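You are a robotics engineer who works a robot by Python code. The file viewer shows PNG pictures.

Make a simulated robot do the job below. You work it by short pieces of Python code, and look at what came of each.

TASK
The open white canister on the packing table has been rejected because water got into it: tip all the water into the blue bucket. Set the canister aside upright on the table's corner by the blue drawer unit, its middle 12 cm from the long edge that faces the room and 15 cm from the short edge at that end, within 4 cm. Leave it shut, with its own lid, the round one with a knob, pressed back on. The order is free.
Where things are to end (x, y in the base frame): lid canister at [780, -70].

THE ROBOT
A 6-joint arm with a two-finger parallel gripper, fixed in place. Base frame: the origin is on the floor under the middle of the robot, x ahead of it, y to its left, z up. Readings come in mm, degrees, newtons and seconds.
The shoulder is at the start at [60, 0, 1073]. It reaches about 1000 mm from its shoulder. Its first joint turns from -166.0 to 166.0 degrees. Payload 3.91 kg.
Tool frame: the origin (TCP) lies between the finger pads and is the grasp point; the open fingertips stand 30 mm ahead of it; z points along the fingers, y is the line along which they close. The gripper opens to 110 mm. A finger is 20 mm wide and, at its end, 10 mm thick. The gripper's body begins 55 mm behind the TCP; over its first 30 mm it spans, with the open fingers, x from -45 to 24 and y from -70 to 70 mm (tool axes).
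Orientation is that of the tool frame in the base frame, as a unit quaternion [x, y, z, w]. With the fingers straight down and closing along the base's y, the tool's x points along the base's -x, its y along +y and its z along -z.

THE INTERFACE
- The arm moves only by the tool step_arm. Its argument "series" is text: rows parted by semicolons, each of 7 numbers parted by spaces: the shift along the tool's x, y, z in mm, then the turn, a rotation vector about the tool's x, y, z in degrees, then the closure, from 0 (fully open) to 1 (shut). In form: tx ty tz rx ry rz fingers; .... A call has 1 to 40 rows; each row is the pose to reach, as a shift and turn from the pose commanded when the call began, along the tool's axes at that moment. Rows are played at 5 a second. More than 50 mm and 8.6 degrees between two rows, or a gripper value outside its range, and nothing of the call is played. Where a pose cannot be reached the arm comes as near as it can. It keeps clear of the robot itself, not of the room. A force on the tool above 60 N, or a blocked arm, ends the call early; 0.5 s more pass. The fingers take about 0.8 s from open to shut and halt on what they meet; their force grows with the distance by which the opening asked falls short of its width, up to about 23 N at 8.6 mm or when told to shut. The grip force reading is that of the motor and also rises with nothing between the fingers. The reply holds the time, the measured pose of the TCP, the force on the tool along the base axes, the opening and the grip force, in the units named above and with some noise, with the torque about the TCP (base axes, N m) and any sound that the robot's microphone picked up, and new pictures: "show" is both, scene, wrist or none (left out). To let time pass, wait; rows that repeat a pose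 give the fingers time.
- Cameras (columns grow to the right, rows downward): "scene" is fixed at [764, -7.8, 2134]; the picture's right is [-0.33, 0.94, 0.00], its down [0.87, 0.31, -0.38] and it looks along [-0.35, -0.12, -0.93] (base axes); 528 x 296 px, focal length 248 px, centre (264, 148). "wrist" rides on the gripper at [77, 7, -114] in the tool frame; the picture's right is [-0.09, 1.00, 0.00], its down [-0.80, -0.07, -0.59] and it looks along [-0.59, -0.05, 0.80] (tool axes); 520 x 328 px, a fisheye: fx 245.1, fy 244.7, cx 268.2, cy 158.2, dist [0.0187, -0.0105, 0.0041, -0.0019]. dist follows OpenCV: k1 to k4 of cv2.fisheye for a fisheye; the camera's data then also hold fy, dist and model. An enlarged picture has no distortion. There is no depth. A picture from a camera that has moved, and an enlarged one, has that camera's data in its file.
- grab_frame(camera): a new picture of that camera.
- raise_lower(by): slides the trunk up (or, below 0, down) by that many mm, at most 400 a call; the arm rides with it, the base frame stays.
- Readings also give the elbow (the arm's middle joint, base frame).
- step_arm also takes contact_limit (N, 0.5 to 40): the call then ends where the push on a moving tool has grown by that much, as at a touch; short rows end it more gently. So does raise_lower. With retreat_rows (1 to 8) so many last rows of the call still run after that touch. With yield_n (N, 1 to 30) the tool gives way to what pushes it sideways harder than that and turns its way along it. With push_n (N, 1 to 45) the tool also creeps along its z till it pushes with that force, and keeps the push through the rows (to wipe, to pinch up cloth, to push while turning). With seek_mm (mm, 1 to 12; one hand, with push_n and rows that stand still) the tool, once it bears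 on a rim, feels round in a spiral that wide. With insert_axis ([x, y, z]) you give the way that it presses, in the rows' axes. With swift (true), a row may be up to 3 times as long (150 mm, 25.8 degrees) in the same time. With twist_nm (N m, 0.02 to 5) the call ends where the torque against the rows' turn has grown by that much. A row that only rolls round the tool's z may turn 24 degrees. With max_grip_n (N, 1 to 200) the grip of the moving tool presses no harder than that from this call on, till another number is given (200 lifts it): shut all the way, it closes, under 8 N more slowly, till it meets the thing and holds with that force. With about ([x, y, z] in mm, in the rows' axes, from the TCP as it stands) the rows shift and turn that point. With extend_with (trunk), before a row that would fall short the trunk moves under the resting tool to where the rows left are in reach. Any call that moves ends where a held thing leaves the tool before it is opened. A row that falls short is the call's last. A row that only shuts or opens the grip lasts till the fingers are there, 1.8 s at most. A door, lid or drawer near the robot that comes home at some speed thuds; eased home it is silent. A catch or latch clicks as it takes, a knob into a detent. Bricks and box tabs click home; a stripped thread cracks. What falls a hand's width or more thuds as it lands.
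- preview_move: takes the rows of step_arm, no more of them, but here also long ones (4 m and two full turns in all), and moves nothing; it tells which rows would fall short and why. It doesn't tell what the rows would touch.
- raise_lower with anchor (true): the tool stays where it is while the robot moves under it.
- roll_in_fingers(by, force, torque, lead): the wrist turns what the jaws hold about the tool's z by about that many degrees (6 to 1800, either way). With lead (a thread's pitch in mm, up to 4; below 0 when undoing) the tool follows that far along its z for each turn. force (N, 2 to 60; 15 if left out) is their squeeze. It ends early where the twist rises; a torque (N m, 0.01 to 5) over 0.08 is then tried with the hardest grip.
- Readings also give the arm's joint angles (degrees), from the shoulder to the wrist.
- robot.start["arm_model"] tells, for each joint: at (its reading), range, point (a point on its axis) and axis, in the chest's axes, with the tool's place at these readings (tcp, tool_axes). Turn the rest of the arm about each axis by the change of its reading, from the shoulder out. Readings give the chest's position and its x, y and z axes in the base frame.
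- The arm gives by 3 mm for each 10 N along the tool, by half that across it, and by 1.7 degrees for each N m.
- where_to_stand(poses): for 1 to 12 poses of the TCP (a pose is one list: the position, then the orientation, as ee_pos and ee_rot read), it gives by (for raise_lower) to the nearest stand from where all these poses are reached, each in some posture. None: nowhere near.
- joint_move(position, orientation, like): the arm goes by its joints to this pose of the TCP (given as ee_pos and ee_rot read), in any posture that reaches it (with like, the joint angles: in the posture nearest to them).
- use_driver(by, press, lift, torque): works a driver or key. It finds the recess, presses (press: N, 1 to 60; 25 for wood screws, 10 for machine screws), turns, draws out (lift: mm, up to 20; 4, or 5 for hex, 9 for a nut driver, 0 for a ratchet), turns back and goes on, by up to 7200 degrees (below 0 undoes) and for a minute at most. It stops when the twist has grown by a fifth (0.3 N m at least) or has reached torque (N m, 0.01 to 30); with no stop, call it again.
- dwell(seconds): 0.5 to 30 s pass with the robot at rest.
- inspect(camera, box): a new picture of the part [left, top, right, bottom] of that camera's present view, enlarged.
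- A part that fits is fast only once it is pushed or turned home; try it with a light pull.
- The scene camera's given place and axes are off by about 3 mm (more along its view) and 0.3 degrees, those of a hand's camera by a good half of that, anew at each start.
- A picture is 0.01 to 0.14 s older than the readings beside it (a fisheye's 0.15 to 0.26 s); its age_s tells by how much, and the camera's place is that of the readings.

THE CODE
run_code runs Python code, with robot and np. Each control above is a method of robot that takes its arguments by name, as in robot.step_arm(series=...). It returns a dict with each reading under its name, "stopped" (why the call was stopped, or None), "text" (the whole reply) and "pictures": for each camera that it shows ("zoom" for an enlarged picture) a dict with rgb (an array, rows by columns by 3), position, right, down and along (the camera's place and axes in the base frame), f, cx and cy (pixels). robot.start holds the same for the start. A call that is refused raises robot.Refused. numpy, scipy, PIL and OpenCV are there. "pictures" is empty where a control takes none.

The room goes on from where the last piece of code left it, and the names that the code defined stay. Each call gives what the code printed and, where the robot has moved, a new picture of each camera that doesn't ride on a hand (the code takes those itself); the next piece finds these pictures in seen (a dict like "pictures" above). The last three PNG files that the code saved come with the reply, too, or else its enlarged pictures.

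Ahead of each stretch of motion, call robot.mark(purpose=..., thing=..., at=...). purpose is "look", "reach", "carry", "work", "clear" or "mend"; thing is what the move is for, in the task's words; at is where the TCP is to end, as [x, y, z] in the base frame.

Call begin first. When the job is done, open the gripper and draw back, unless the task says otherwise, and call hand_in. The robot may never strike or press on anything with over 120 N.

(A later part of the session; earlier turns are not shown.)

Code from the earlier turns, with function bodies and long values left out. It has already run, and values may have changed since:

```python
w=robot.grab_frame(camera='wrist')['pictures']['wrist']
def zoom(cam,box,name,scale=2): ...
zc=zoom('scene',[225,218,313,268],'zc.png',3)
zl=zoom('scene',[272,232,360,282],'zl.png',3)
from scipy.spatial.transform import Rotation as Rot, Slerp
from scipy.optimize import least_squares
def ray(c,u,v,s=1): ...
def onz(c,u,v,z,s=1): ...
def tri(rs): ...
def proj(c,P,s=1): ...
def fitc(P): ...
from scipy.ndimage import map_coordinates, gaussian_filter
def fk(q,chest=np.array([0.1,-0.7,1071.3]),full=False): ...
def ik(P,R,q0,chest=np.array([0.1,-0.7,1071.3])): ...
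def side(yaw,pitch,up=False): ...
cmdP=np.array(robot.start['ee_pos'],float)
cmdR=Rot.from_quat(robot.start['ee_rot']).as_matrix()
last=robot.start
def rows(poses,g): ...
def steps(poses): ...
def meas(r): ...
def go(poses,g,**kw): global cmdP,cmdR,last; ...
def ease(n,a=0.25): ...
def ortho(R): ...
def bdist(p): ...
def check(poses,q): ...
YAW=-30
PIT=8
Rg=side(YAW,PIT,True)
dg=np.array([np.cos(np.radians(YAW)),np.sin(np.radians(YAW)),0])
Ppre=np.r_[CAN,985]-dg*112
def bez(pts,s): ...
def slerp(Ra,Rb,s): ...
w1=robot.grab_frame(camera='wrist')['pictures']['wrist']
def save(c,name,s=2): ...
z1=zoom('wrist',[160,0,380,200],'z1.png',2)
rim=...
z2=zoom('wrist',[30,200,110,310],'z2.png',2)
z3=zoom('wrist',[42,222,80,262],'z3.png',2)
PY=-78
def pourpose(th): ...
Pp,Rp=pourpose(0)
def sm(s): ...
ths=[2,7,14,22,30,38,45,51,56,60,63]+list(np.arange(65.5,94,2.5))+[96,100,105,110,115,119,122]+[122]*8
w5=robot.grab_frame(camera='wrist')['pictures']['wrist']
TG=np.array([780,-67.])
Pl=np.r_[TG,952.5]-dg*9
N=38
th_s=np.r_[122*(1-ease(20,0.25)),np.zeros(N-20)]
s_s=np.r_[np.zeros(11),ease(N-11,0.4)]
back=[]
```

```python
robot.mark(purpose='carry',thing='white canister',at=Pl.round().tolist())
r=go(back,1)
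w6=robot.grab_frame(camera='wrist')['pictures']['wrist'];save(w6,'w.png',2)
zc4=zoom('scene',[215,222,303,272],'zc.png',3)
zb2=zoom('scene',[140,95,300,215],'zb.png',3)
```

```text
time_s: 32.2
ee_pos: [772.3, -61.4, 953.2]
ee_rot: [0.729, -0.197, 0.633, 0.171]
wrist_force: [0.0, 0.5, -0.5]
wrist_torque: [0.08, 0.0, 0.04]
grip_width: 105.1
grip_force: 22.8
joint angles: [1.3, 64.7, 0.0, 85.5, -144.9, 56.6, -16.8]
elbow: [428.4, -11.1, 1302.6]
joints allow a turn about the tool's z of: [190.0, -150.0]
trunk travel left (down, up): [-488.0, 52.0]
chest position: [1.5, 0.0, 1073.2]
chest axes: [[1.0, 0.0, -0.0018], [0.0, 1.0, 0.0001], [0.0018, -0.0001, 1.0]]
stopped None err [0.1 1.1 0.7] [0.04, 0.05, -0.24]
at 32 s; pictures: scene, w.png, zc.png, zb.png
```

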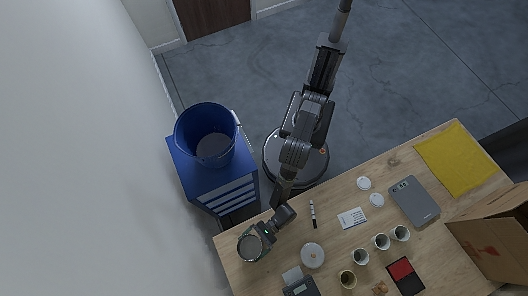

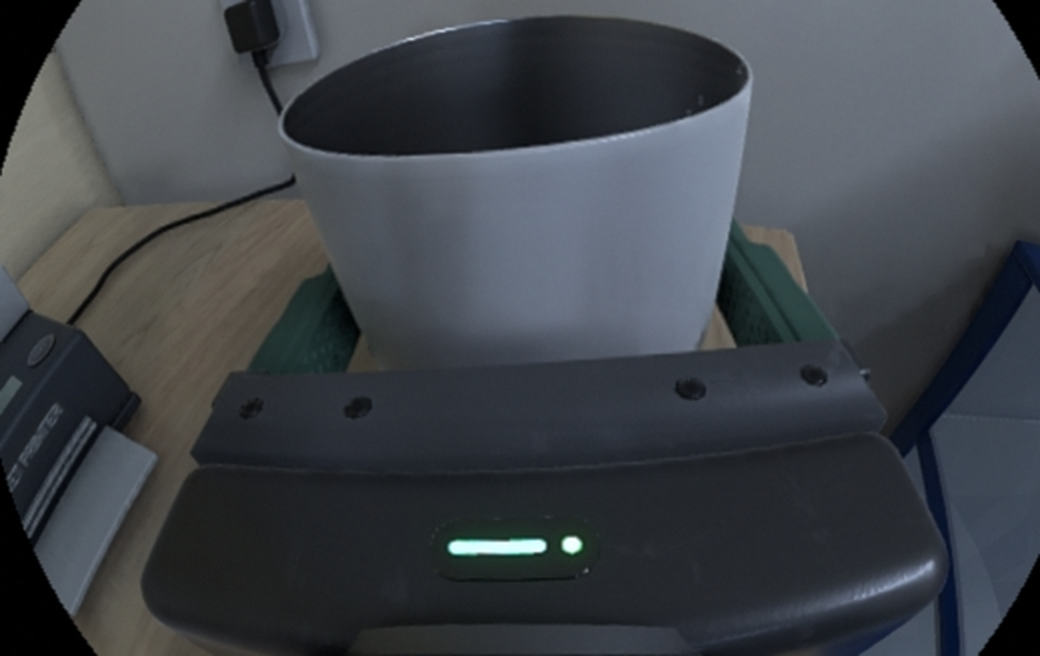

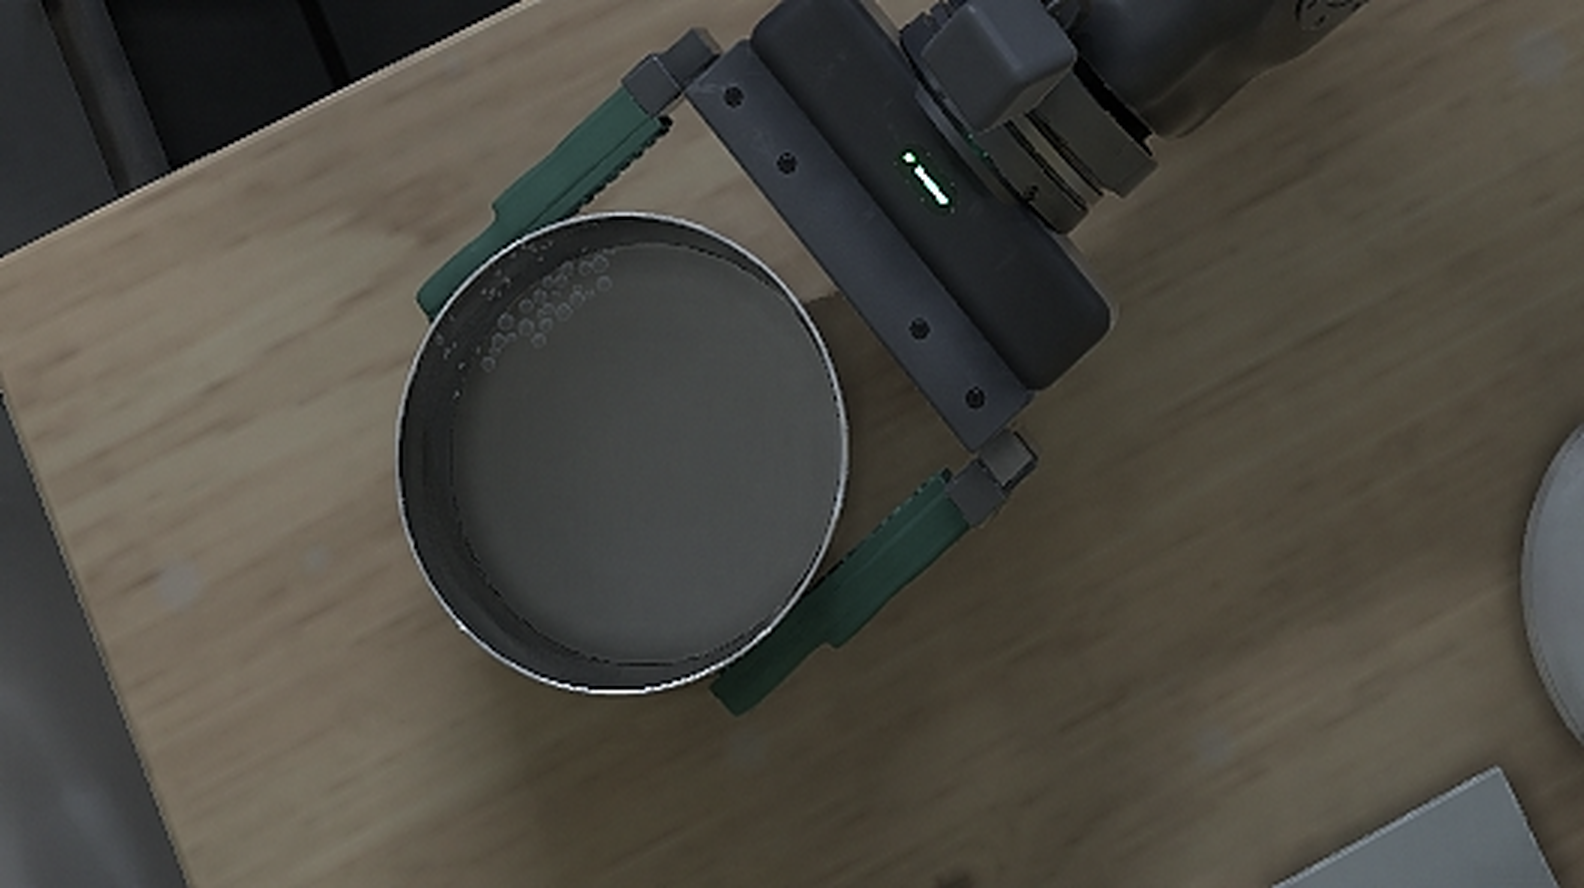

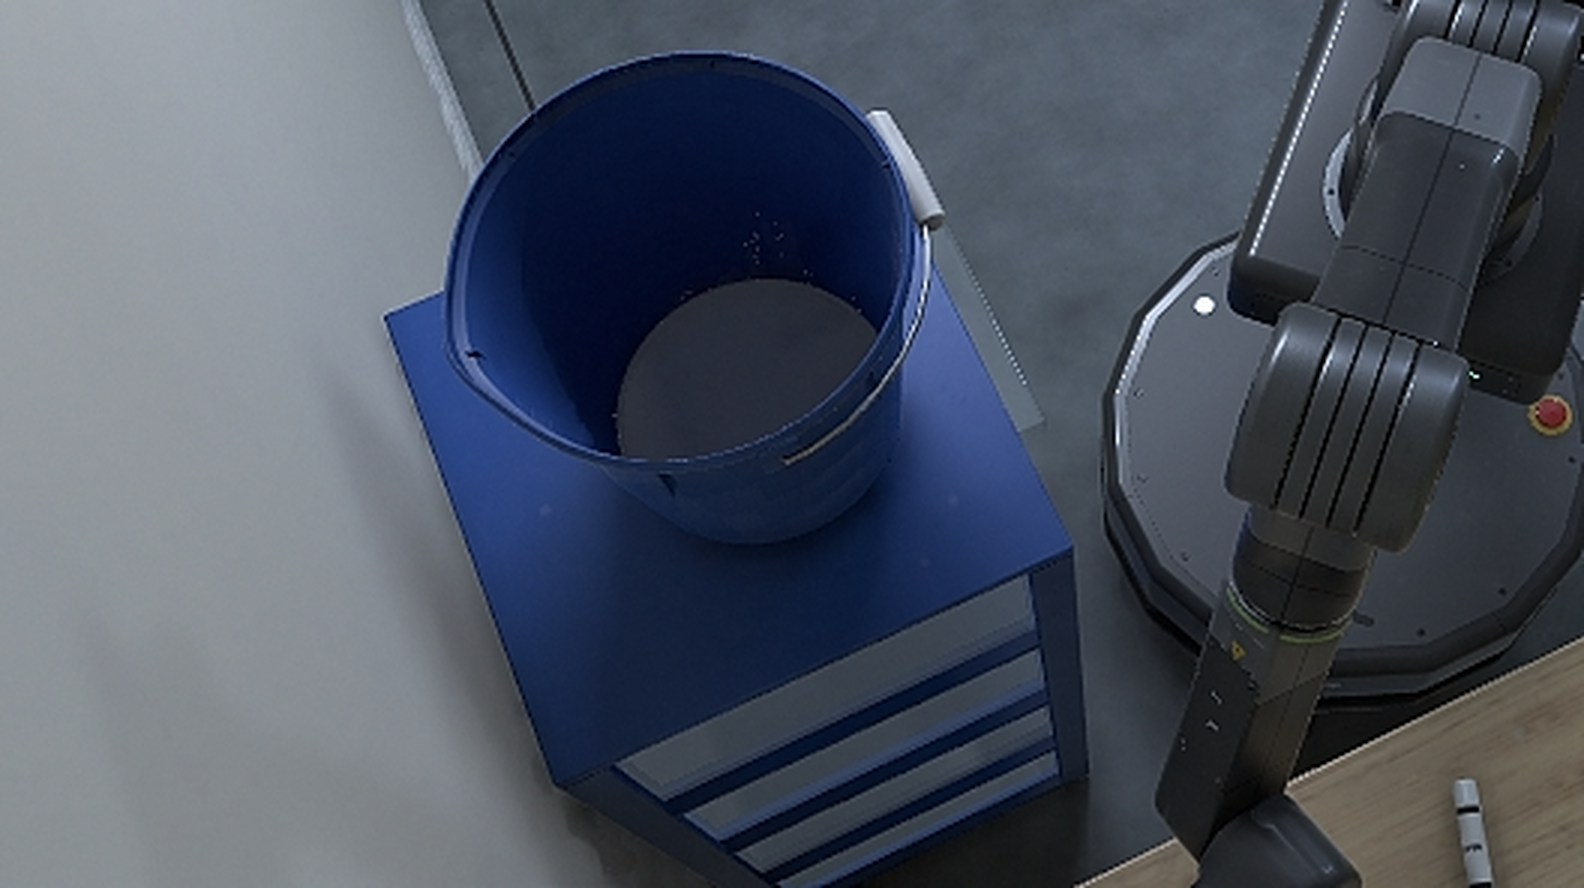

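```python
np.set_printoptions(precision=2,suppress=True)
Plm,Rlm=meas(last)
def rimfit(c,c0,z=1018,r0=52.3,w=3,angs=np.arange(0,360,5)):
    g=gaussian_filter(c['rgb'].astype(float)[...,2],0.6);pts=[]
    for a in np.radians(angs):
        rr=np.arange(r0-w,r0+w,0.05);P=np.c_[c0[0]+rr*np.cos(a),c0[1]+rr*np.sin(a),np.full(len(rr),z)]
        uv=proj(c,P)-0.5;v=map_coordinates(g,[uv[:,1],uv[:,0]],order=3);pts.append(P[np.argmax(v)])
    P=np.array(pts)[:,:2]
    r=least_squares(lambda q:np.hypot(*(P-q[:2]).T)-q[2],[*c0,r0],loss='soft_l1',f_scale=0.2);return r.x,np.median(np.abs(r.fun))
print('rim scene',rimfit(zc4,[780,-66]),'first',rimfit(zc,[747,-38]))
for q in [(738,716),(416,300)]: print('tip',Rlm.T@(onz(zc4,*q,959,3)-Plm))
for q in [(733,97),(786,163),(919,329),(975,398)]: print('screw',Rlm.T@(onz(zc4,*q,975,3)-Plm))
for q in [(686,89),(976,451)]: print('rail',Rlm.T@(onz(zc4,*q,975,3)-Plm))
print('centre by hand',Plm+9.5*dg)
for z in (900,905,910,915): print(z,'stem base',fitc([onz(z3,*q,z,2) for q in [(633,614),(680,608),(730,578),(775,536),(803,490),(801,462)]]))
for z in (880,885,890,895,900,905): print(z,'lid far',fitc([onz(z2,*q,z,2) for q in [(346,330),(375,232),(450,142),(550,68),(640,33)]]), np.hypot(*(onz(z2,470,398,z,2)[:2]-[718.5,211.6])))
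KN=np.array([718.5,211.6])
def down(az):
    x=np.array([np.cos(np.radians(az)),np.sin(np.radians(az)),0]);z=np.array([0,0,-1.]);return np.c_[x,np.cross(z,x),z]
Rd=down(-55)
Pk=np.r_[KN,1000]
P1=Pl-dg*42
leave=[(Pl-dg*d,Rg) for d in (3,11,24,42)]
n=17
t=np.linspace(0,1,1001);v=np.sin(np.minimum(1,(1-t)/0.35)*np.pi/2);S=np.cumsum(v);S/=S[-1]
for s,e in zip(np.interp(np.arange(1,n+1)/n,t,S),ease(n,0.3)):
    leave.append((bez([P1,P1-dg*100+[0,0,15],Pk+[-30,-40,60],Pk],s),slerp(Rg,Rd,e)))
print(steps(leave));check(leave,last['joint angles'])
print([round(min(np.hypot(*((P+R@np.array([x,y,z]))[:2]-TG)) for y in(-55,55,-65,65) for x in (-10,10) for z in (0,15,30))-53) for P,R in leave])
print(robot.preview_move(series=rows(leave+[(np.r_[KN,940],Rd),(np.r_[TG,1130],Rd),(np.r_[TG,1050],Rd)],0))['text'])
```

```text
rim scene (array([780.45, -67.08,  52.51]), np.float64(0.14362464022883614)) first (array([746.99, -38.25,  52.54]), np.float64(0.13893767399649803))
tip [  9.74 -62.18  27.46]
tip [ 9.88 63.21 28.33]
screw [ 12.91  47.81 -64.28]
screw [ 12.91  27.07 -64.3 ]
screw [ 12.9  -24.07 -64.3 ]
screw [ 12.88 -45.05 -64.44]
rail [ 14.01  56.97 -56.57]
rail [ 13.97 -54.34 -56.79]
centre by hand [780.53 -66.15 953.2 ]
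900 stem base (array([729.81, 221.21,   6.28]), np.float64(0.09776436715501102))
905 stem base (array([724.93, 216.73,   6.1 ]), np.float64(0.09499326833319799))
910 stem base (array([720.05, 212.24,   5.92]), np.float64(0.09222216951214968))
915 stem base (array([715.17, 207.76,   5.74]), np.float64(0.08945107069121949))
880 lid far (array([741.92, 232.33,  58.73]), np.float64(0.07257837448561588)) 54.431647500478576
885 lid far (array([737.23, 228.02,  57.24]), np.float64(0.07073065615396246)) 54.374824088823736
890 lid far (array([732.54, 223.71,  55.74]), np.float64(0.06888293793985412)) 54.86879249289358
895 lid far (array([727.85, 219.4 ,  54.25]), np.float64(0.0670352196092523)) 55.898952892066085
900 lid far (array([723.16, 215.09,  52.75]), np.float64(0.06518750131672846)) 57.43646166934509
905 lid far (array([718.47, 210.78,  51.26]), np.float64(0.06333978311607069)) 59.44196307006001
(np.float64(22.364269161392905), np.float64(6.3999275567966505))
[769.61 -61.   952.5 ] [   1.39   64.59   85.99 -145.46   56.73  -16.31] e0.0 fore 265 hand 311 wristz 981
[762.68 -57.   952.5 ] [   0.96   64.2    87.3  -145.31   57.6   -15.89] e0.0 fore 267 hand 310 wristz 981
[751.42 -50.5  952.5 ] [   0.24   63.58   89.39 -145.02   59.01  -15.23] e0.0 fore 272 hand 309 wristz 981
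[735.83 -41.5  952.5 ] [  -0.82   62.79   92.22 -144.52   60.94  -14.31] e0.0 fore 278 hand 308 wristz 981
[719.76 -29.71 956.6 ] [  -2.42   61.17   95.21 -142.73   61.58  -13.98] e0.0 fore 289 hand 309 wristz 988
[707.17 -15.45 962.33] [  -4.61   58.88   97.5  -138.9    59.67  -14.78] e0.0 fore 303 hand 315 wristz 1004
[697.5    1.01 969.32] [  -7.28   56.1    98.93 -132.95   55.66  -17.05] e0.0 fore 321 hand 324 wristz 1025
[690.5   19.25 977.14] [ -10.27   53.19   99.3  -124.58   50.46  -21.36] e0.0 fore 341 hand 335 wristz 1051
[685.94  38.82 985.38] [ -13.48   50.58   98.49 -113.41   45.33  -28.24] e0.0 fore 361 hand 348 wristz 1079
[683.57  59.3  993.62] [-16.82  48.6   96.41 -99.49  41.55 -37.81] e0.0 fore 381 hand 363 wristz 1106
[ 683.12   80.25 1001.42] [-20.08  47.36  92.9  -83.38  39.94 -49.65] e0.0 fore 401 hand 379 wristz 1132
[ 684.37  101.25 1008.38] [-22.86  46.86  87.94 -66.74  40.9  -62.33] e0.0 fore 420 hand 397 wristz 1155
[ 687.06  121.85 1014.07] [-24.83  47.07  81.86 -51.65  44.17 -73.84] e0.0 fore 436 hand 415 wristz 1175
[ 690.93  141.62 1018.06] [-25.92  47.94  75.21 -39.12  48.98 -83.  ] e0.0 fore 448 hand 432 wristz 1192
[ 695.75  160.13 1019.94] [-26.3   49.43  68.38 -28.96  54.58 -89.76] e0.0 fore 458 hand 447 wristz 1205
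[ 701.21  176.79 1019.3 ] [-26.14  51.44  61.6  -20.54  60.44 -94.56] e0.0 fore 464 hand 462 wristz 1213
[ 706.72  190.48 1016.1 ] [-25.56  53.78  55.23 -13.44  66.1  -97.86] e0.0 fore 467 hand 475 wristz 1215
[ 711.6   200.53 1011.08] [-24.76  56.12  49.78  -7.71  71.   -99.91] e0.0 fore 468 hand 484 wristz 1214
[ 715.37  207.04 1005.67] [ -23.98   58.13   45.66   -3.47   74.72 -101.06] e0.0 fore 467 hand 491 wristz 1210
[ 717.72  210.53 1001.53] [ -23.43   59.47   43.11   -0.86   77.02 -101.61] e0.0 fore 466 hand 494 wristz 1207
[ 718.5  211.6 1000. ] [ -23.23   59.93   42.26    0.02   77.79 -101.77] e0.0 fore 466 hand 495 wristz 1205
[2, 2, 2, 5, 13, 22, 32, 43, 56, 70, 86, 102, 118, 135, 151, 167, 181, 191, 199, 203, 204]
every row is in reach
at 32 s; pictures: scene
```

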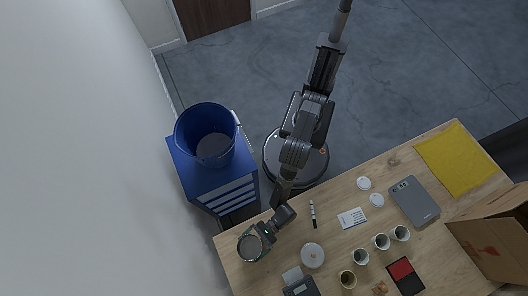

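```python
robot.mark(purpose='clear',thing='white canister',at=P1.round().tolist())
r=go([(cmdP,cmdR)],0)
if r['grip_width']>109:
    r=go([(Pl-dg*d,Rg) for d in (3,11,24,42)],0)
    robot.mark(purpose='reach',thing='lid with the knob',at=[718,212,944])
    L=leave[4:]
    g=np.clip((np.arange(len(L))-3)/9,0,1)*0.55
    r=go(L,g)
w7=robot.grab_frame(camera='wrist')['pictures']['wrist'];save(w7,'w.png',2)
z7=zoom('wrist',[180,10,350,180],'z1.png',2)
zc5=zoom('scene',[215,222,303,272],'zc.png',3)
print(rimfit(zc5,[780,-66]))
```

```text
time_s: 33.5
ee_pos: [774.3, -61.7, 952.8]
ee_rot: [0.73, -0.195, 0.632, 0.17]
wrist_force: [0.5, -0.4, 0.6]
mean force: [-0.07, 0.1, 0.59]
wrist_torque: [0.05, 0.0, 0.02]
grip_width: 110.1
grip_force: 0.1
joint angles: [1.5, 64.7, 0.0, 85.6, -145.5, 56.4, -16.5]
elbow: [428.9, -10.0, 1301.2]
joints allow a turn about the tool's z of: [190.0, -150.0]
trunk travel left (down, up): [-488.0, 52.0]
chest position: [1.5, 0.1, 1073.1]
chest axes: [[1.0, 0.0, -0.0018], [0.0, 1.0, 0.0], [0.0018, 0.0, 1.0]]
stopped None err [2.09 0.8  0.3 ] [0.02, 0.23, 0.0]
time_s: 34.8
ee_pos: [737.2, -42.7, 953.7]
ee_rot: [0.73, -0.195, 0.633, 0.17]
wrist_force: [0.5, -0.7, -0.4]
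wrist_torque: [0.0, 0.05, 0.02]
grip_width: 110.1
grip_force: 0.1
joint angles: [-0.6, 62.6, 0.0, 92.3, -144.8, 60.8, -14.3]
elbow: [418.4, 2.6, 1317.1]
joints allow a turn about the tool's z of: [180.0, -150.0]
trunk travel left (down, up): [-488.0, 52.0]
chest position: [1.4, 0.2, 1073.1]
chest axes: [[1.0, 0.0, -0.0017], [0.0, 1.0, 0.0], [0.0017, 0.0, 1.0]]
stopped None err [ 1.37 -1.2   1.2 ] [-0.01, 0.14, 0.02]
time_s: 38.6
ee_pos: [718.4, 213.0, 1002.1]
ee_rot: [0.888, -0.46, 0.0, -0.001]
wrist_force: [0.6, -0.1, 0.1]
wrist_torque: [0.01, 0.01, 0.0]
grip_width: 50.1
grip_force: 0.1
joint angles: [-23.3, 59.6, 0.0, 42.8, 0.0, 77.5, -101.8]
elbow: [380.3, 138.3, 1335.1]
joints allow a turn about the tool's z of: [270.0, -70.0]
trunk travel left (down, up): [-488.0, 52.0]
chest position: [1.7, 1.6, 1071.3]
chest axes: [[1.0, 0.0, -0.0018], [0.0, 1.0, -0.0009], [0.0018, 0.0009, 1.0]]
stopped None err [-0.1  1.4  2.1] [0.1, -0.05, 0.23]
(array([780.36, -67.21,  52.53]), np.float64(0.15781499229314377))
at 39 s; pictures: scene, w.png, z1.png, zc.png
```

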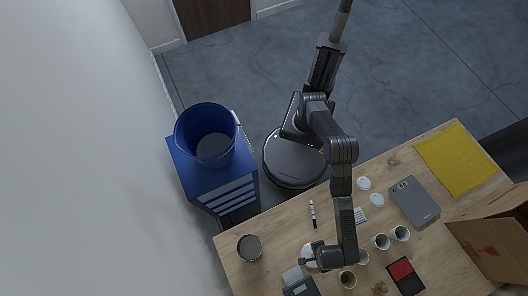

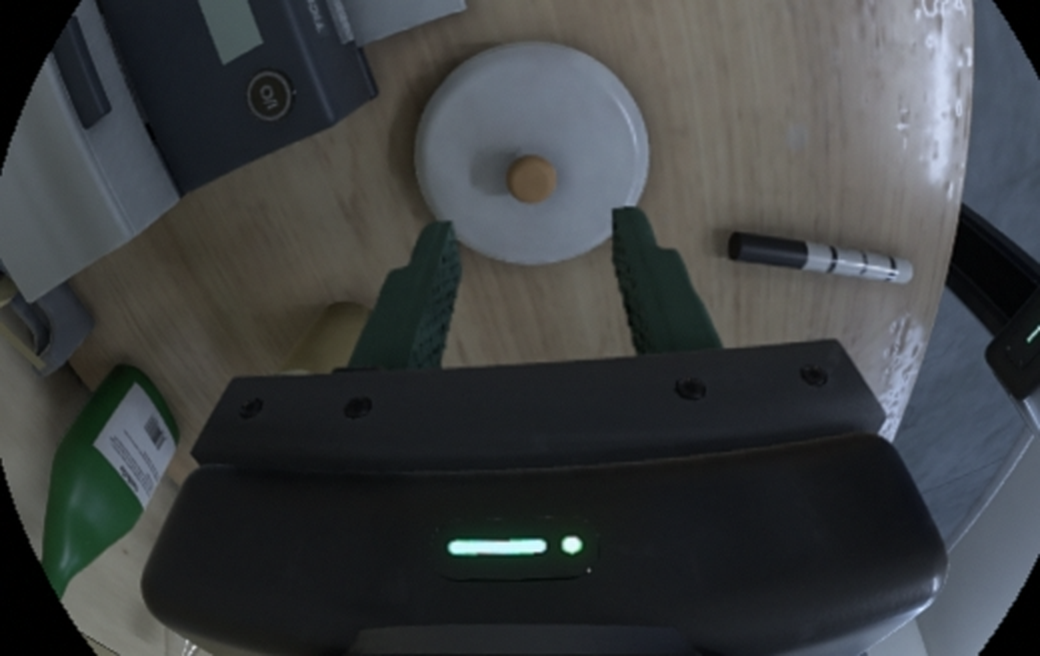

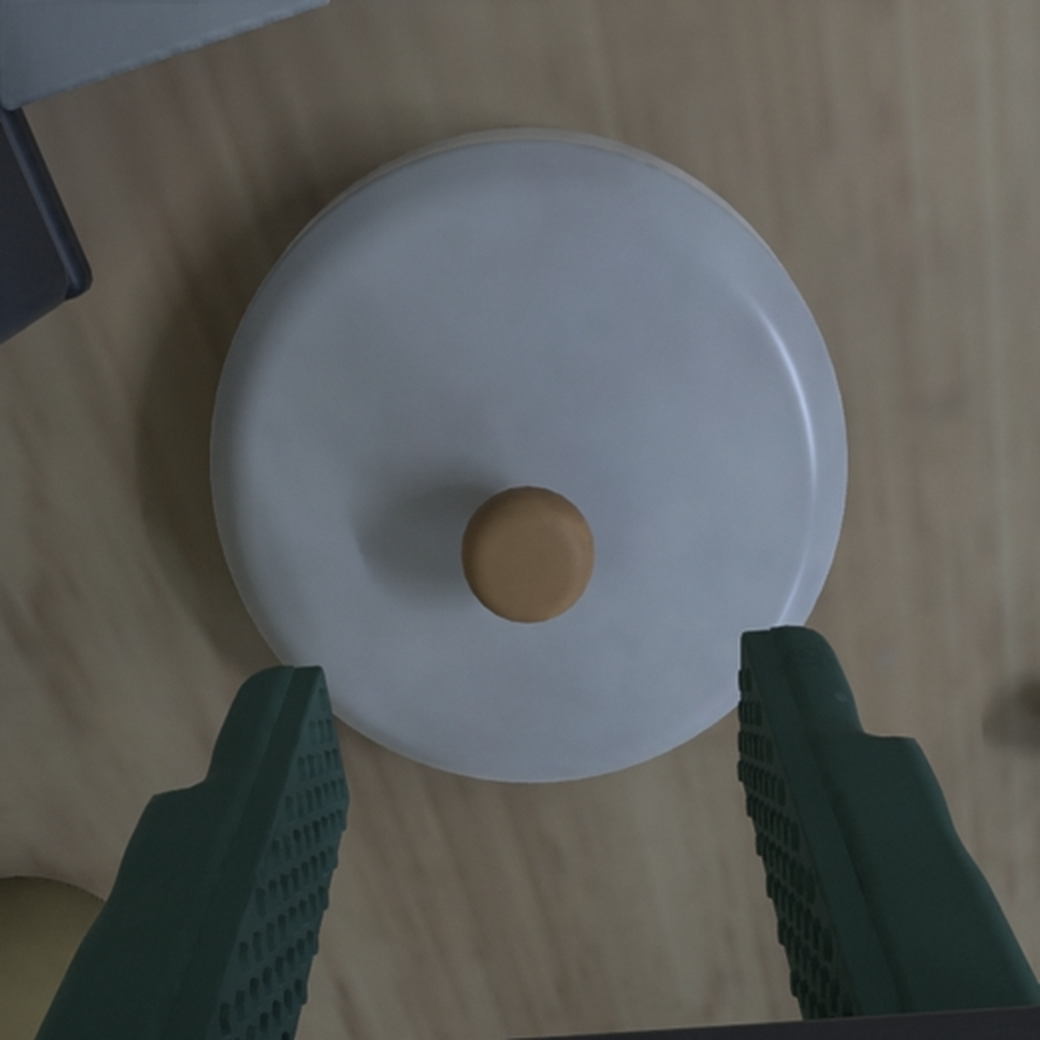

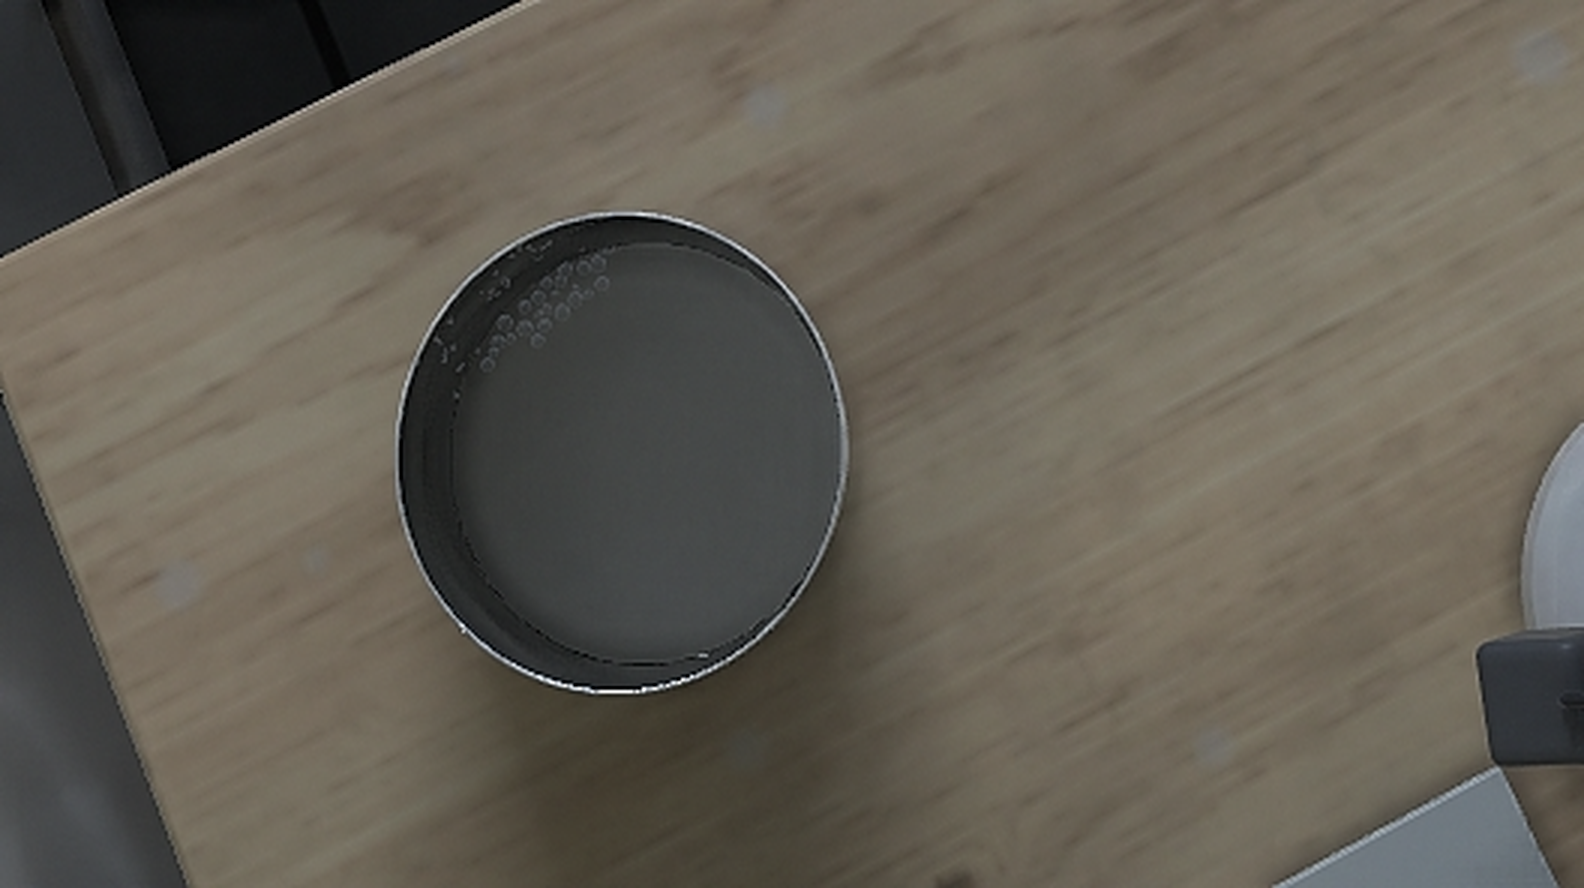

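```python
print(tri([ray(z7,528,554,2),ray(z3,550,476,2)]))
print(tri([ray(z7,528,554,2),ray(zl,748,417,3)]))
print(tri([ray(z7,528,554,2),ray(zl,748,417,3),ray(z3,550,476,2)]))
up=[(211,460),(235,335),(290,247),(400,168),(520,140),(640,161),(740,222),(815,325),(847,460),(825,590),(700,738),(620,771),(530,782),(440,770),(360,735),(245,610)]
for z in (888,892,894,896,898,900): print(z,fitc([onz(z7,*q,z,2) for q in up]))
for z in (880,882,884): print(z,[np.hypot(*(onz(z7,*q,z,2)[:2]-KN)) for q in [(520,127),(420,148),(640,150)]])
P,R=meas(last)
for q in [(321,667),(349,795),(742,633),(741,762)]:
    o,d=ray(z7,*q,2);o=R.T@(o-P);d=R.T@d;print('tip',o,o+d*(30-o[2])/d[2])
for i in range(3):
    r=robot.grab_frame(camera='wrist');print(r.get('ee_pos'),r['pictures']['wrist']['position'],r['text'][:200])
```

```text
(array([722.02, 211.66, 920.2 ]), [2.581526170016292, 2.581526170016541])
(array([717.93, 217.7 , 892.71]), [0.769402437008646, 0.7694024370088608])
(array([720.57, 211.47, 920.91]), [3.5758755060040364, 2.2117711047190176, 1.9105340901199097])
888 (array([721.45, 212.61,  57.34]), np.float64(0.5275209940048455))
892 (array([722.08, 211.43,  56.33]), np.float64(0.5182540464398073))
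894 (array([722.4 , 210.83,  55.82]), np.float64(0.5136205726802814))
896 (array([722.72, 210.24,  55.32]), np.float64(0.5089870989255871))
898 (array([723.03, 209.64,  54.82]), np.float64(0.5043536251056935))
900 (array([723.35, 209.05,  54.31]), np.float64(0.4997201513061995))
880 [np.float64(59.286611413028716), np.float64(59.83762701224221), np.float64(57.954575145639545)]
882 [np.float64(59.43749101042522), np.float64(59.948126928980884), np.float64(58.094980798725445)]
884 [np.float64(59.58840098704343), np.float64(60.05941975666617), np.float64(58.23590258657303)]
tip [  78.05    7.   -113.68] [ 13.19 -26.26  30.  ]
tip [  78.05    7.   -113.68] [ -5.26 -26.15  30.  ]
tip [  78.05    7.   -113.68] [12.94 25.58 30.  ]
tip [  78.05    7.   -113.68] [-5.  25.5 30. ]
None [ 757.6  145.  1115.7] taken
None [ 757.6  145.  1115.7] taken
None [ 757.6  145.  1115.7] taken
at 39 s; pictures: none, as the robot has not moved
```

```python
np.set_printoptions(precision=4,suppress=True)
def A(c): return np.c_[c['right'],c['down'],c['along']]
R0=Rot.from_quat(robot.start['ee_rot']).as_matrix()
print(R0.T@A(w)); print(R.T@A(z7)); print(R.T@A(w7)); print(Rg.T@A(z1))
for c in (z1,z7,w7): print({k:v for k,v in c.items() if k!='rgb'})
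M=R0.T@A(w);mo=np.array([77.2,7.3,-113.8])
def tray(c,u,v,s):
    o,d=ray(c,u,v,s);return mo,M@A(c).T@d
for c,qs,s in [(z1,[(177,643),(207,733),(840,589),(826,690)],2),(z7,[(321,667),(349,795),(742,633),(741,762)],2),(w7,[(451,221),(613,209)],2),(w1,[(552,347),(1054,308)],3)]:
    for q in qs:
        o,d=tray(c,*q,s);print(o+d*(30-o[2])/d[2])
z8=zoom('wrist',[210,55,325,170],'z1.png',2)
print({k:v for k,v in z8.items() if k!='rgb'})
```

```text
[[-0.0884 -0.8009 -0.5923]
 [ 0.9961 -0.0717 -0.0518]
 [-0.001  -0.5946  0.8041]]
[[-0.0913 -0.8014 -0.5913]
 [ 0.9958 -0.0736 -0.0541]
 [-0.0002 -0.5936  0.8046]]
[[-0.0913 -0.8014 -0.5913]
 [ 0.9958 -0.0736 -0.0541]
 [-0.0002 -0.5936  0.8046]]
[[-0.0886 -0.8002 -0.5931]
 [ 0.9961 -0.0725 -0.0509]
 [-0.0023 -0.5953  0.8036]]
{'position': array([ 557.7,   63. , 1076.4]), 'right': array([-0.5107, -0.8553, -0.0874]), 'down': array([-0.5707,  0.4132, -0.7096]), 'along': array([ 0.6431, -0.3125, -0.6992]), 'f': 460.2, 'cx': 254.7, 'cy': 405.0, 'age_s': 0.23}
{'position': array([ 757.6,  145. , 1115.7]), 'right': array([-0.8661, -0.4999, -0.0015]), 'down': array([-0.4027,  0.696 ,  0.5945]), 'along': array([-0.2962,  0.5156, -0.804 ]), 'f': 629.7, 'cx': 270.6, 'cy': 458.4, 'age_s': 0.241}
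{'position': array([ 757.6,  145. , 1115.7]), 'right': array([-0.8661, -0.4999, -0.0015]), 'down': array([-0.4027,  0.696 ,  0.5945]), 'along': array([-0.2962,  0.5156, -0.804 ]), 'f': 245.1, 'cx': 268.2, 'cy': 158.2, 'fy': 244.7, 'dist': array([ 0.0187, -0.0105,  0.0041, -0.0019]), 'model': 'fisheye', 'age_s': 0.241}
[ 11.778  -55.5157  30.    ]
[ -6.3447 -55.5071  30.    ]
[11.597  56.3907 30.    ]
[-7.3783 56.2693 30.    ]
[ 11.9976 -25.7229  30.    ]
[ -6.4907 -25.5604  30.    ]
[11.8771 26.1878 30.    ]
[-6.1016 26.1645 30.    ]
[ 12.1914 -26.1939  30.    ]
[11.7501 26.2645 30.    ]
[ 11.9373 -55.3724  30.    ]
[11.5404 56.2525 30.    ]
{'position': array([ 757.6,  145. , 1115.7]), 'right': array([-0.8661, -0.4999, -0.0015]), 'down': array([-0.4027,  0.696 ,  0.5945]), 'along': array([-0.2962,  0.5156, -0.804 ]), 'f': 1025.2, 'cx': 263.3, 'cy': 468.3, 'age_s': 0.241}
at 39 s; pictures: z1.png
```

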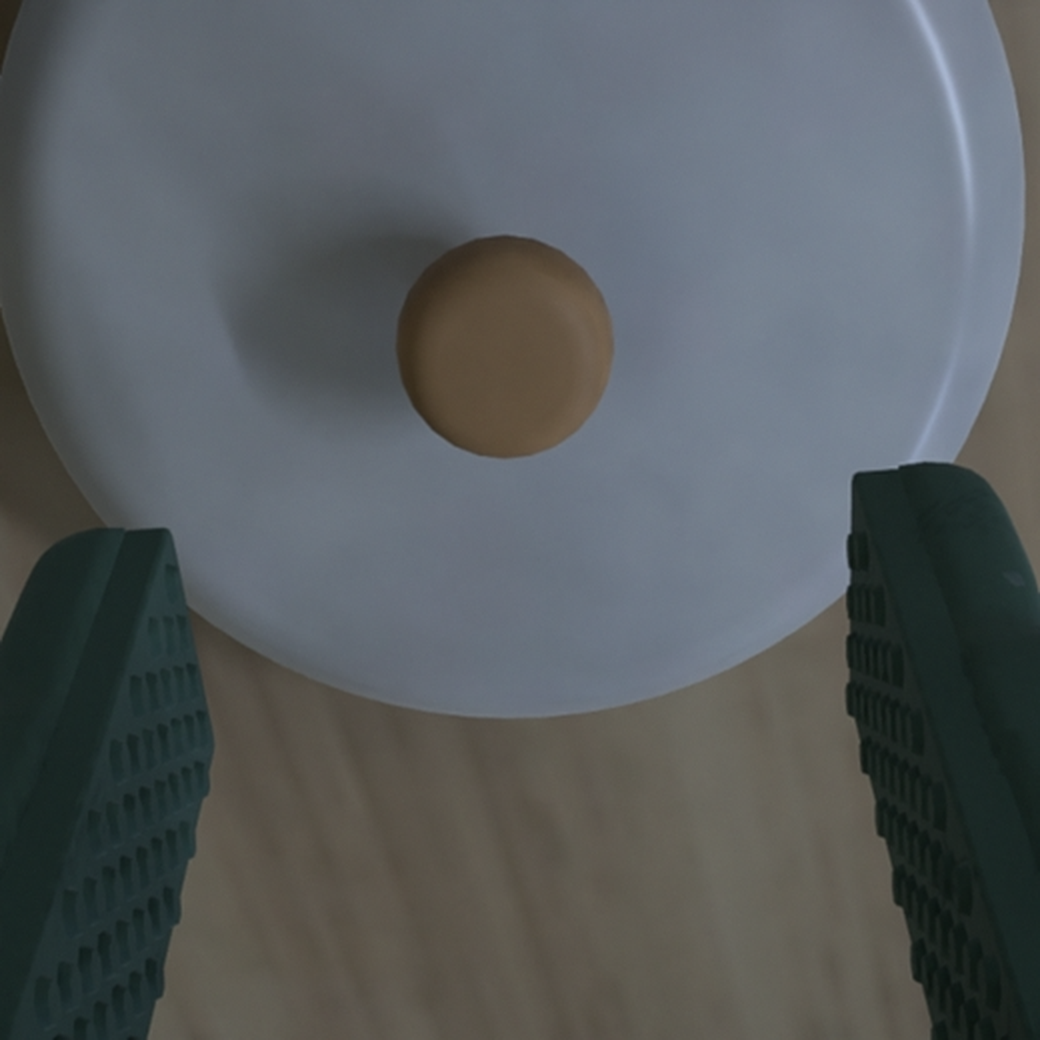

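```python
np.set_printoptions(precision=2,suppress=True)
mc=mo-np.array([2.7,0.4,0])
def fixcam(c,Pc,Rc,Pm):
    c2=dict(c);Ax=Rc@M
    Pcam=c['position']-Rc@mo
    Pt=(Pc+Pm+Pcam)/3
    c2['position']=Pt+Rc@mc;c2['right'],c2['down'],c2['along']=Ax.T
    return c2
z7f=fixcam(z7,cmdP,cmdR,meas(last)[0]);z8f=fixcam(z8,cmdP,cmdR,meas(last)[0])
pm=np.array([650.1,16.5,984.7])
z3f=fixcam(z3,Ppre,Rg,pm);z1f=fixcam(z1,Ppre,Rg,pm)
print(z7['position']-cmdR@mo,z3['position']-Rg@mo)
print(tri([ray(z8f,505,347,2),ray(z3f,550,476,2)]))
for z in (918,920,922): print(z,onz(z8f,505,347,z,2),onz(z3f,550,476,z,2),onz(zl,748,417,z,3))
for z in (892,894,896,898): print(z,fitc([onz(z7f,*q,z,2) for q in up]))
for z in (906,908,910): print(z,'stem base',fitc([onz(z3f,*q,z,2) for q in [(633,614),(680,608),(730,578),(775,536),(803,490),(801,462)]]))
for z in (1015,1016,1017): print(z,fitc([onz(z1f,*q,z,2) for q in rim]))
```

```text
[ 719.3   212.43 1001.9 ] [649.64  18.35 984.11]
(array([720.74, 212.2 , 919.33]), [0.6855975130660598, 0.6855975130660314])
918 [720.85 211.99 918.  ] [722.09 214.29 918.  ] [718.32 212.58 918.  ]
920 [721.2  211.33 920.  ] [719.99 212.35 920.  ] [718.4  212.22 920.  ]
922 [721.55 210.67 922.  ] [717.89 210.4  922.  ] [718.47 211.85 922.  ]
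892 (array([719.97, 213.34,  56.18]), np.float64(0.5422284963150261))
894 (array([720.29, 212.75,  55.67]), np.float64(0.5373683665339826))
896 (array([720.61, 212.16,  55.17]), np.float64(0.5325082366633325))
898 (array([720.93, 211.57,  54.66]), np.float64(0.5276481067064793))
906 stem base (array([722.06, 213.46,   5.99]), np.float64(0.09458030030384812))
908 stem base (array([720.11, 211.67,   5.92]), np.float64(0.09345579910412116))
910 stem base (array([718.16, 209.87,   5.84]), np.float64(0.0923312979118105))
1015 (array([752.17, -40.66,  53.96]), np.float64(0.6641015247620885))
1016 (array([748.89, -38.92,  53.05]), np.float64(0.6528868780455639))
1017 (array([745.61, -37.18,  52.13]), np.float64(0.6416722315603494))
at 39 s; pictures: none, as the robot has not moved
```

```python
KN=np.array([720.6,211.6]);Pk2=np.r_[KN,939.5]
robot.mark(purpose='reach',thing='lid with the knob',at=Pk2.round().tolist())
P0=cmdP.copy()
path=[(P0+(Pk2-P0)*s,Rd) for s in ease(7,0.45)]
r=go(path+[path[-1]],list(np.linspace(0.55,0.68,7))+[1])
Pkm=meas(r)[0]
w9=robot.grab_frame(camera='wrist')['pictures']['wrist'];save(w9,'w.png',2)
z9=zoom('wrist',[175,20,360,200],'z1.png',2)
```

```text
time_s: 41.4
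ee_pos: [721.2, 212.4, 938.8]
ee_rot: [0.888, -0.46, 0.001, 0.0]
wrist_force: [-0.1, 0.2, 0.1]
wrist_torque: [-0.02, 0.03, 0.0]
grip_width: 20.1
grip_force: 23.0
joint angles: [-23.2, 63.7, 0.0, 45.0, -0.1, 71.2, -101.8]
elbow: [393.9, 141.3, 1309.0]
joints allow a turn about the tool's z of: [270.0, -70.0]
trunk travel left (down, up): [-488.0, 52.0]
chest position: [1.7, 1.7, 1071.3]
chest axes: [[1.0, 0.0, -0.0019], [0.0, 1.0, -0.001], [0.0019, 0.001, 1.0]]
stopped None err [ 0.6  0.8 -0.7] [-0.05, -0.1, 0.23]
at 41 s; pictures: scene, w.png, z1.png
```

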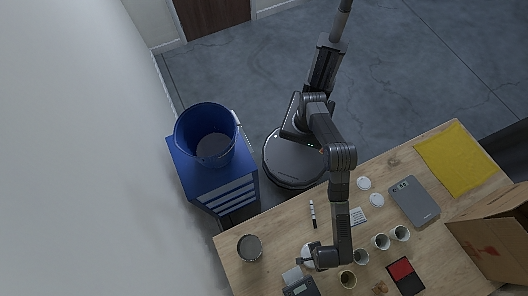

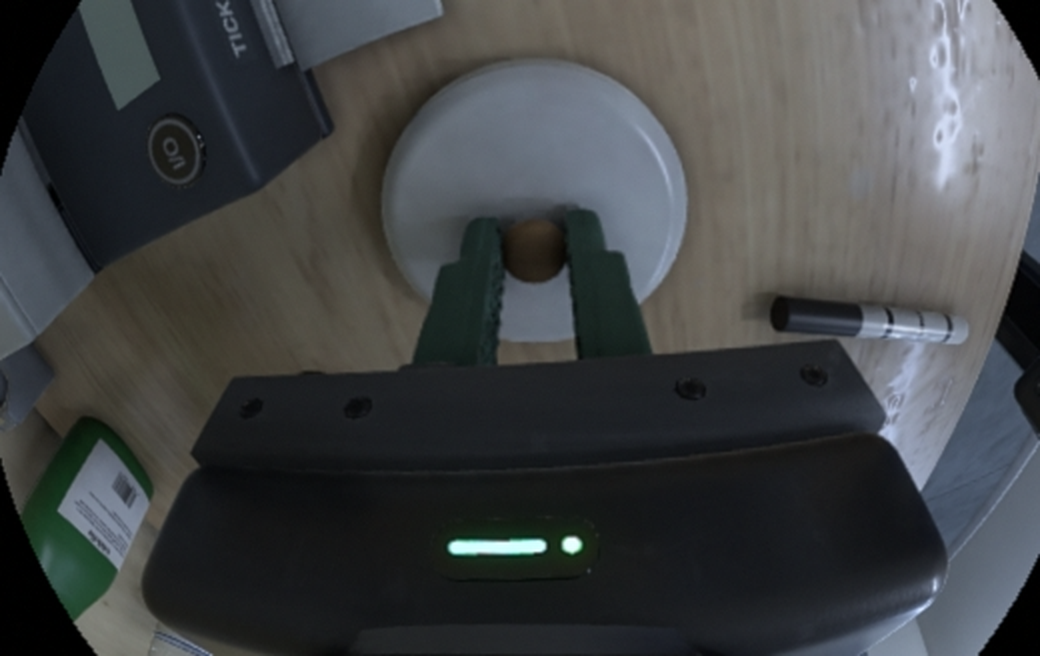

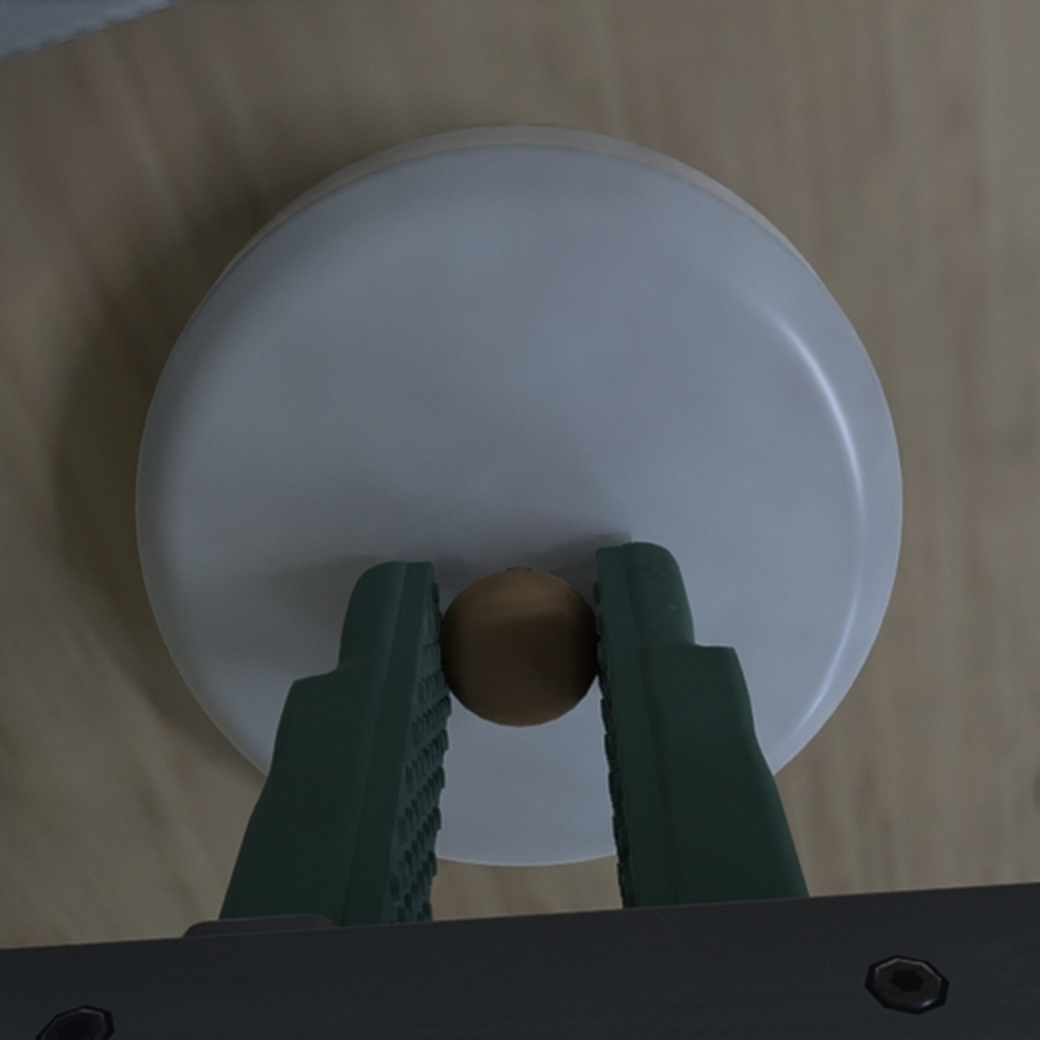

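```python
def onzt(c,u,v,z,s):
    o,d=ray(c,u,v,s);d=M@A(c).T@d;return mc+d*(z-mc[2])/d[2]
up9=[(136,500),(165,370),(215,288),(370,177),(520,145),(660,170),(780,240),(870,370),(903,510),(880,640),(800,757),(580,861),(520,865),(460,861),(240,752),(160,630)]
for z in (42,44,46): print(z,fitc([onzt(z9,*q,z,2) for q in up9]))
print('knob',onzt(z9,520,648,20,2))
CT=np.array([782.5,-67.2])
Ph=np.r_[CT,1108]-Rd[:,0]*28
path=[(bez([Pk2,Pk2+[0,0,170],Ph+[-35,110,35],Ph],s),Rd) for s in ease(17,0.35)]
print(steps(path));print([(round(np.hypot(*(P[:2]-CT))-109),round(P[2]-59.5)) for P,R in path])
pv=robot.preview_move(series=rows(path,1))['text'];print(pv)
if pv.startswith('every row'):
    robot.mark(purpose='carry',thing='lid with the knob',at=[782,-67,1076])
    r=go(path,1)
    w10=robot.grab_frame(camera='wrist')['pictures']['wrist'];save(w10,'w.png',2)
    z10=zoom('wrist',[175,20,360,200],'z1.png',2)
    z11=zoom('wrist',[180,0,350,90],'z2.png',2)
```

```text
42 (array([ 0.72,  0.04, 54.55]), np.float64(0.6210783192384355))
44 (array([-0.23, -0.05, 55.25]), np.float64(0.6290511795804434))
46 (array([-1.18, -0.13, 55.95]), np.float64(0.6370238859662436))
knob [ 0.94 -0.02 20.  ]
(np.float64(28.560060305682242), np.float64(0.0))
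[(177, 885), (176, 900), (173, 922), (167, 948), (157, 975), (142, 999), (123, 1019), (102, 1035), (78, 1047), (52, 1055), (25, 1060), (-2, 1061), (-28, 1059), (-51, 1056), (-67, 1052), (-78, 1050), (-81, 1048)]
every row is in reach
time_s: 43.9
ee_pos: [739.9, 58.4, 1117.0]
ee_rot: [0.888, -0.46, 0.0, -0.001]
wrist_force: [-0.4, 0.3, 0.1]
wrist_torque: [-0.01, 0.02, 0.02]
grip_width: 0.0
grip_force: 17.9
joint angles: [-10.4, 53.6, 0.0, 35.4, 0.0, 90.8, -114.7]
elbow: [373.0, 56.2, 1367.4]
joints allow a turn about the tool's z of: [280.0, -50.0]
trunk travel left (down, up): [-488.0, 52.0]
chest position: [1.4, -0.2, 1071.8]
chest axes: [[1.0, 0.0001, -0.002], [-0.0001, 1.0, 0.0], [0.002, 0.0, 1.0]]
heard: thud
stopped in row 12: the held thing left the tool; the commanded pose is now the measured one
stopped stopped in row 12: the held thing left the tool; the commanded pose is now the measured one err [-26.54 102.66   9.  ] [0.1, -0.05, 0.23]
at 44 s; pictures: scene, w.png, z1.png, z2.png
```

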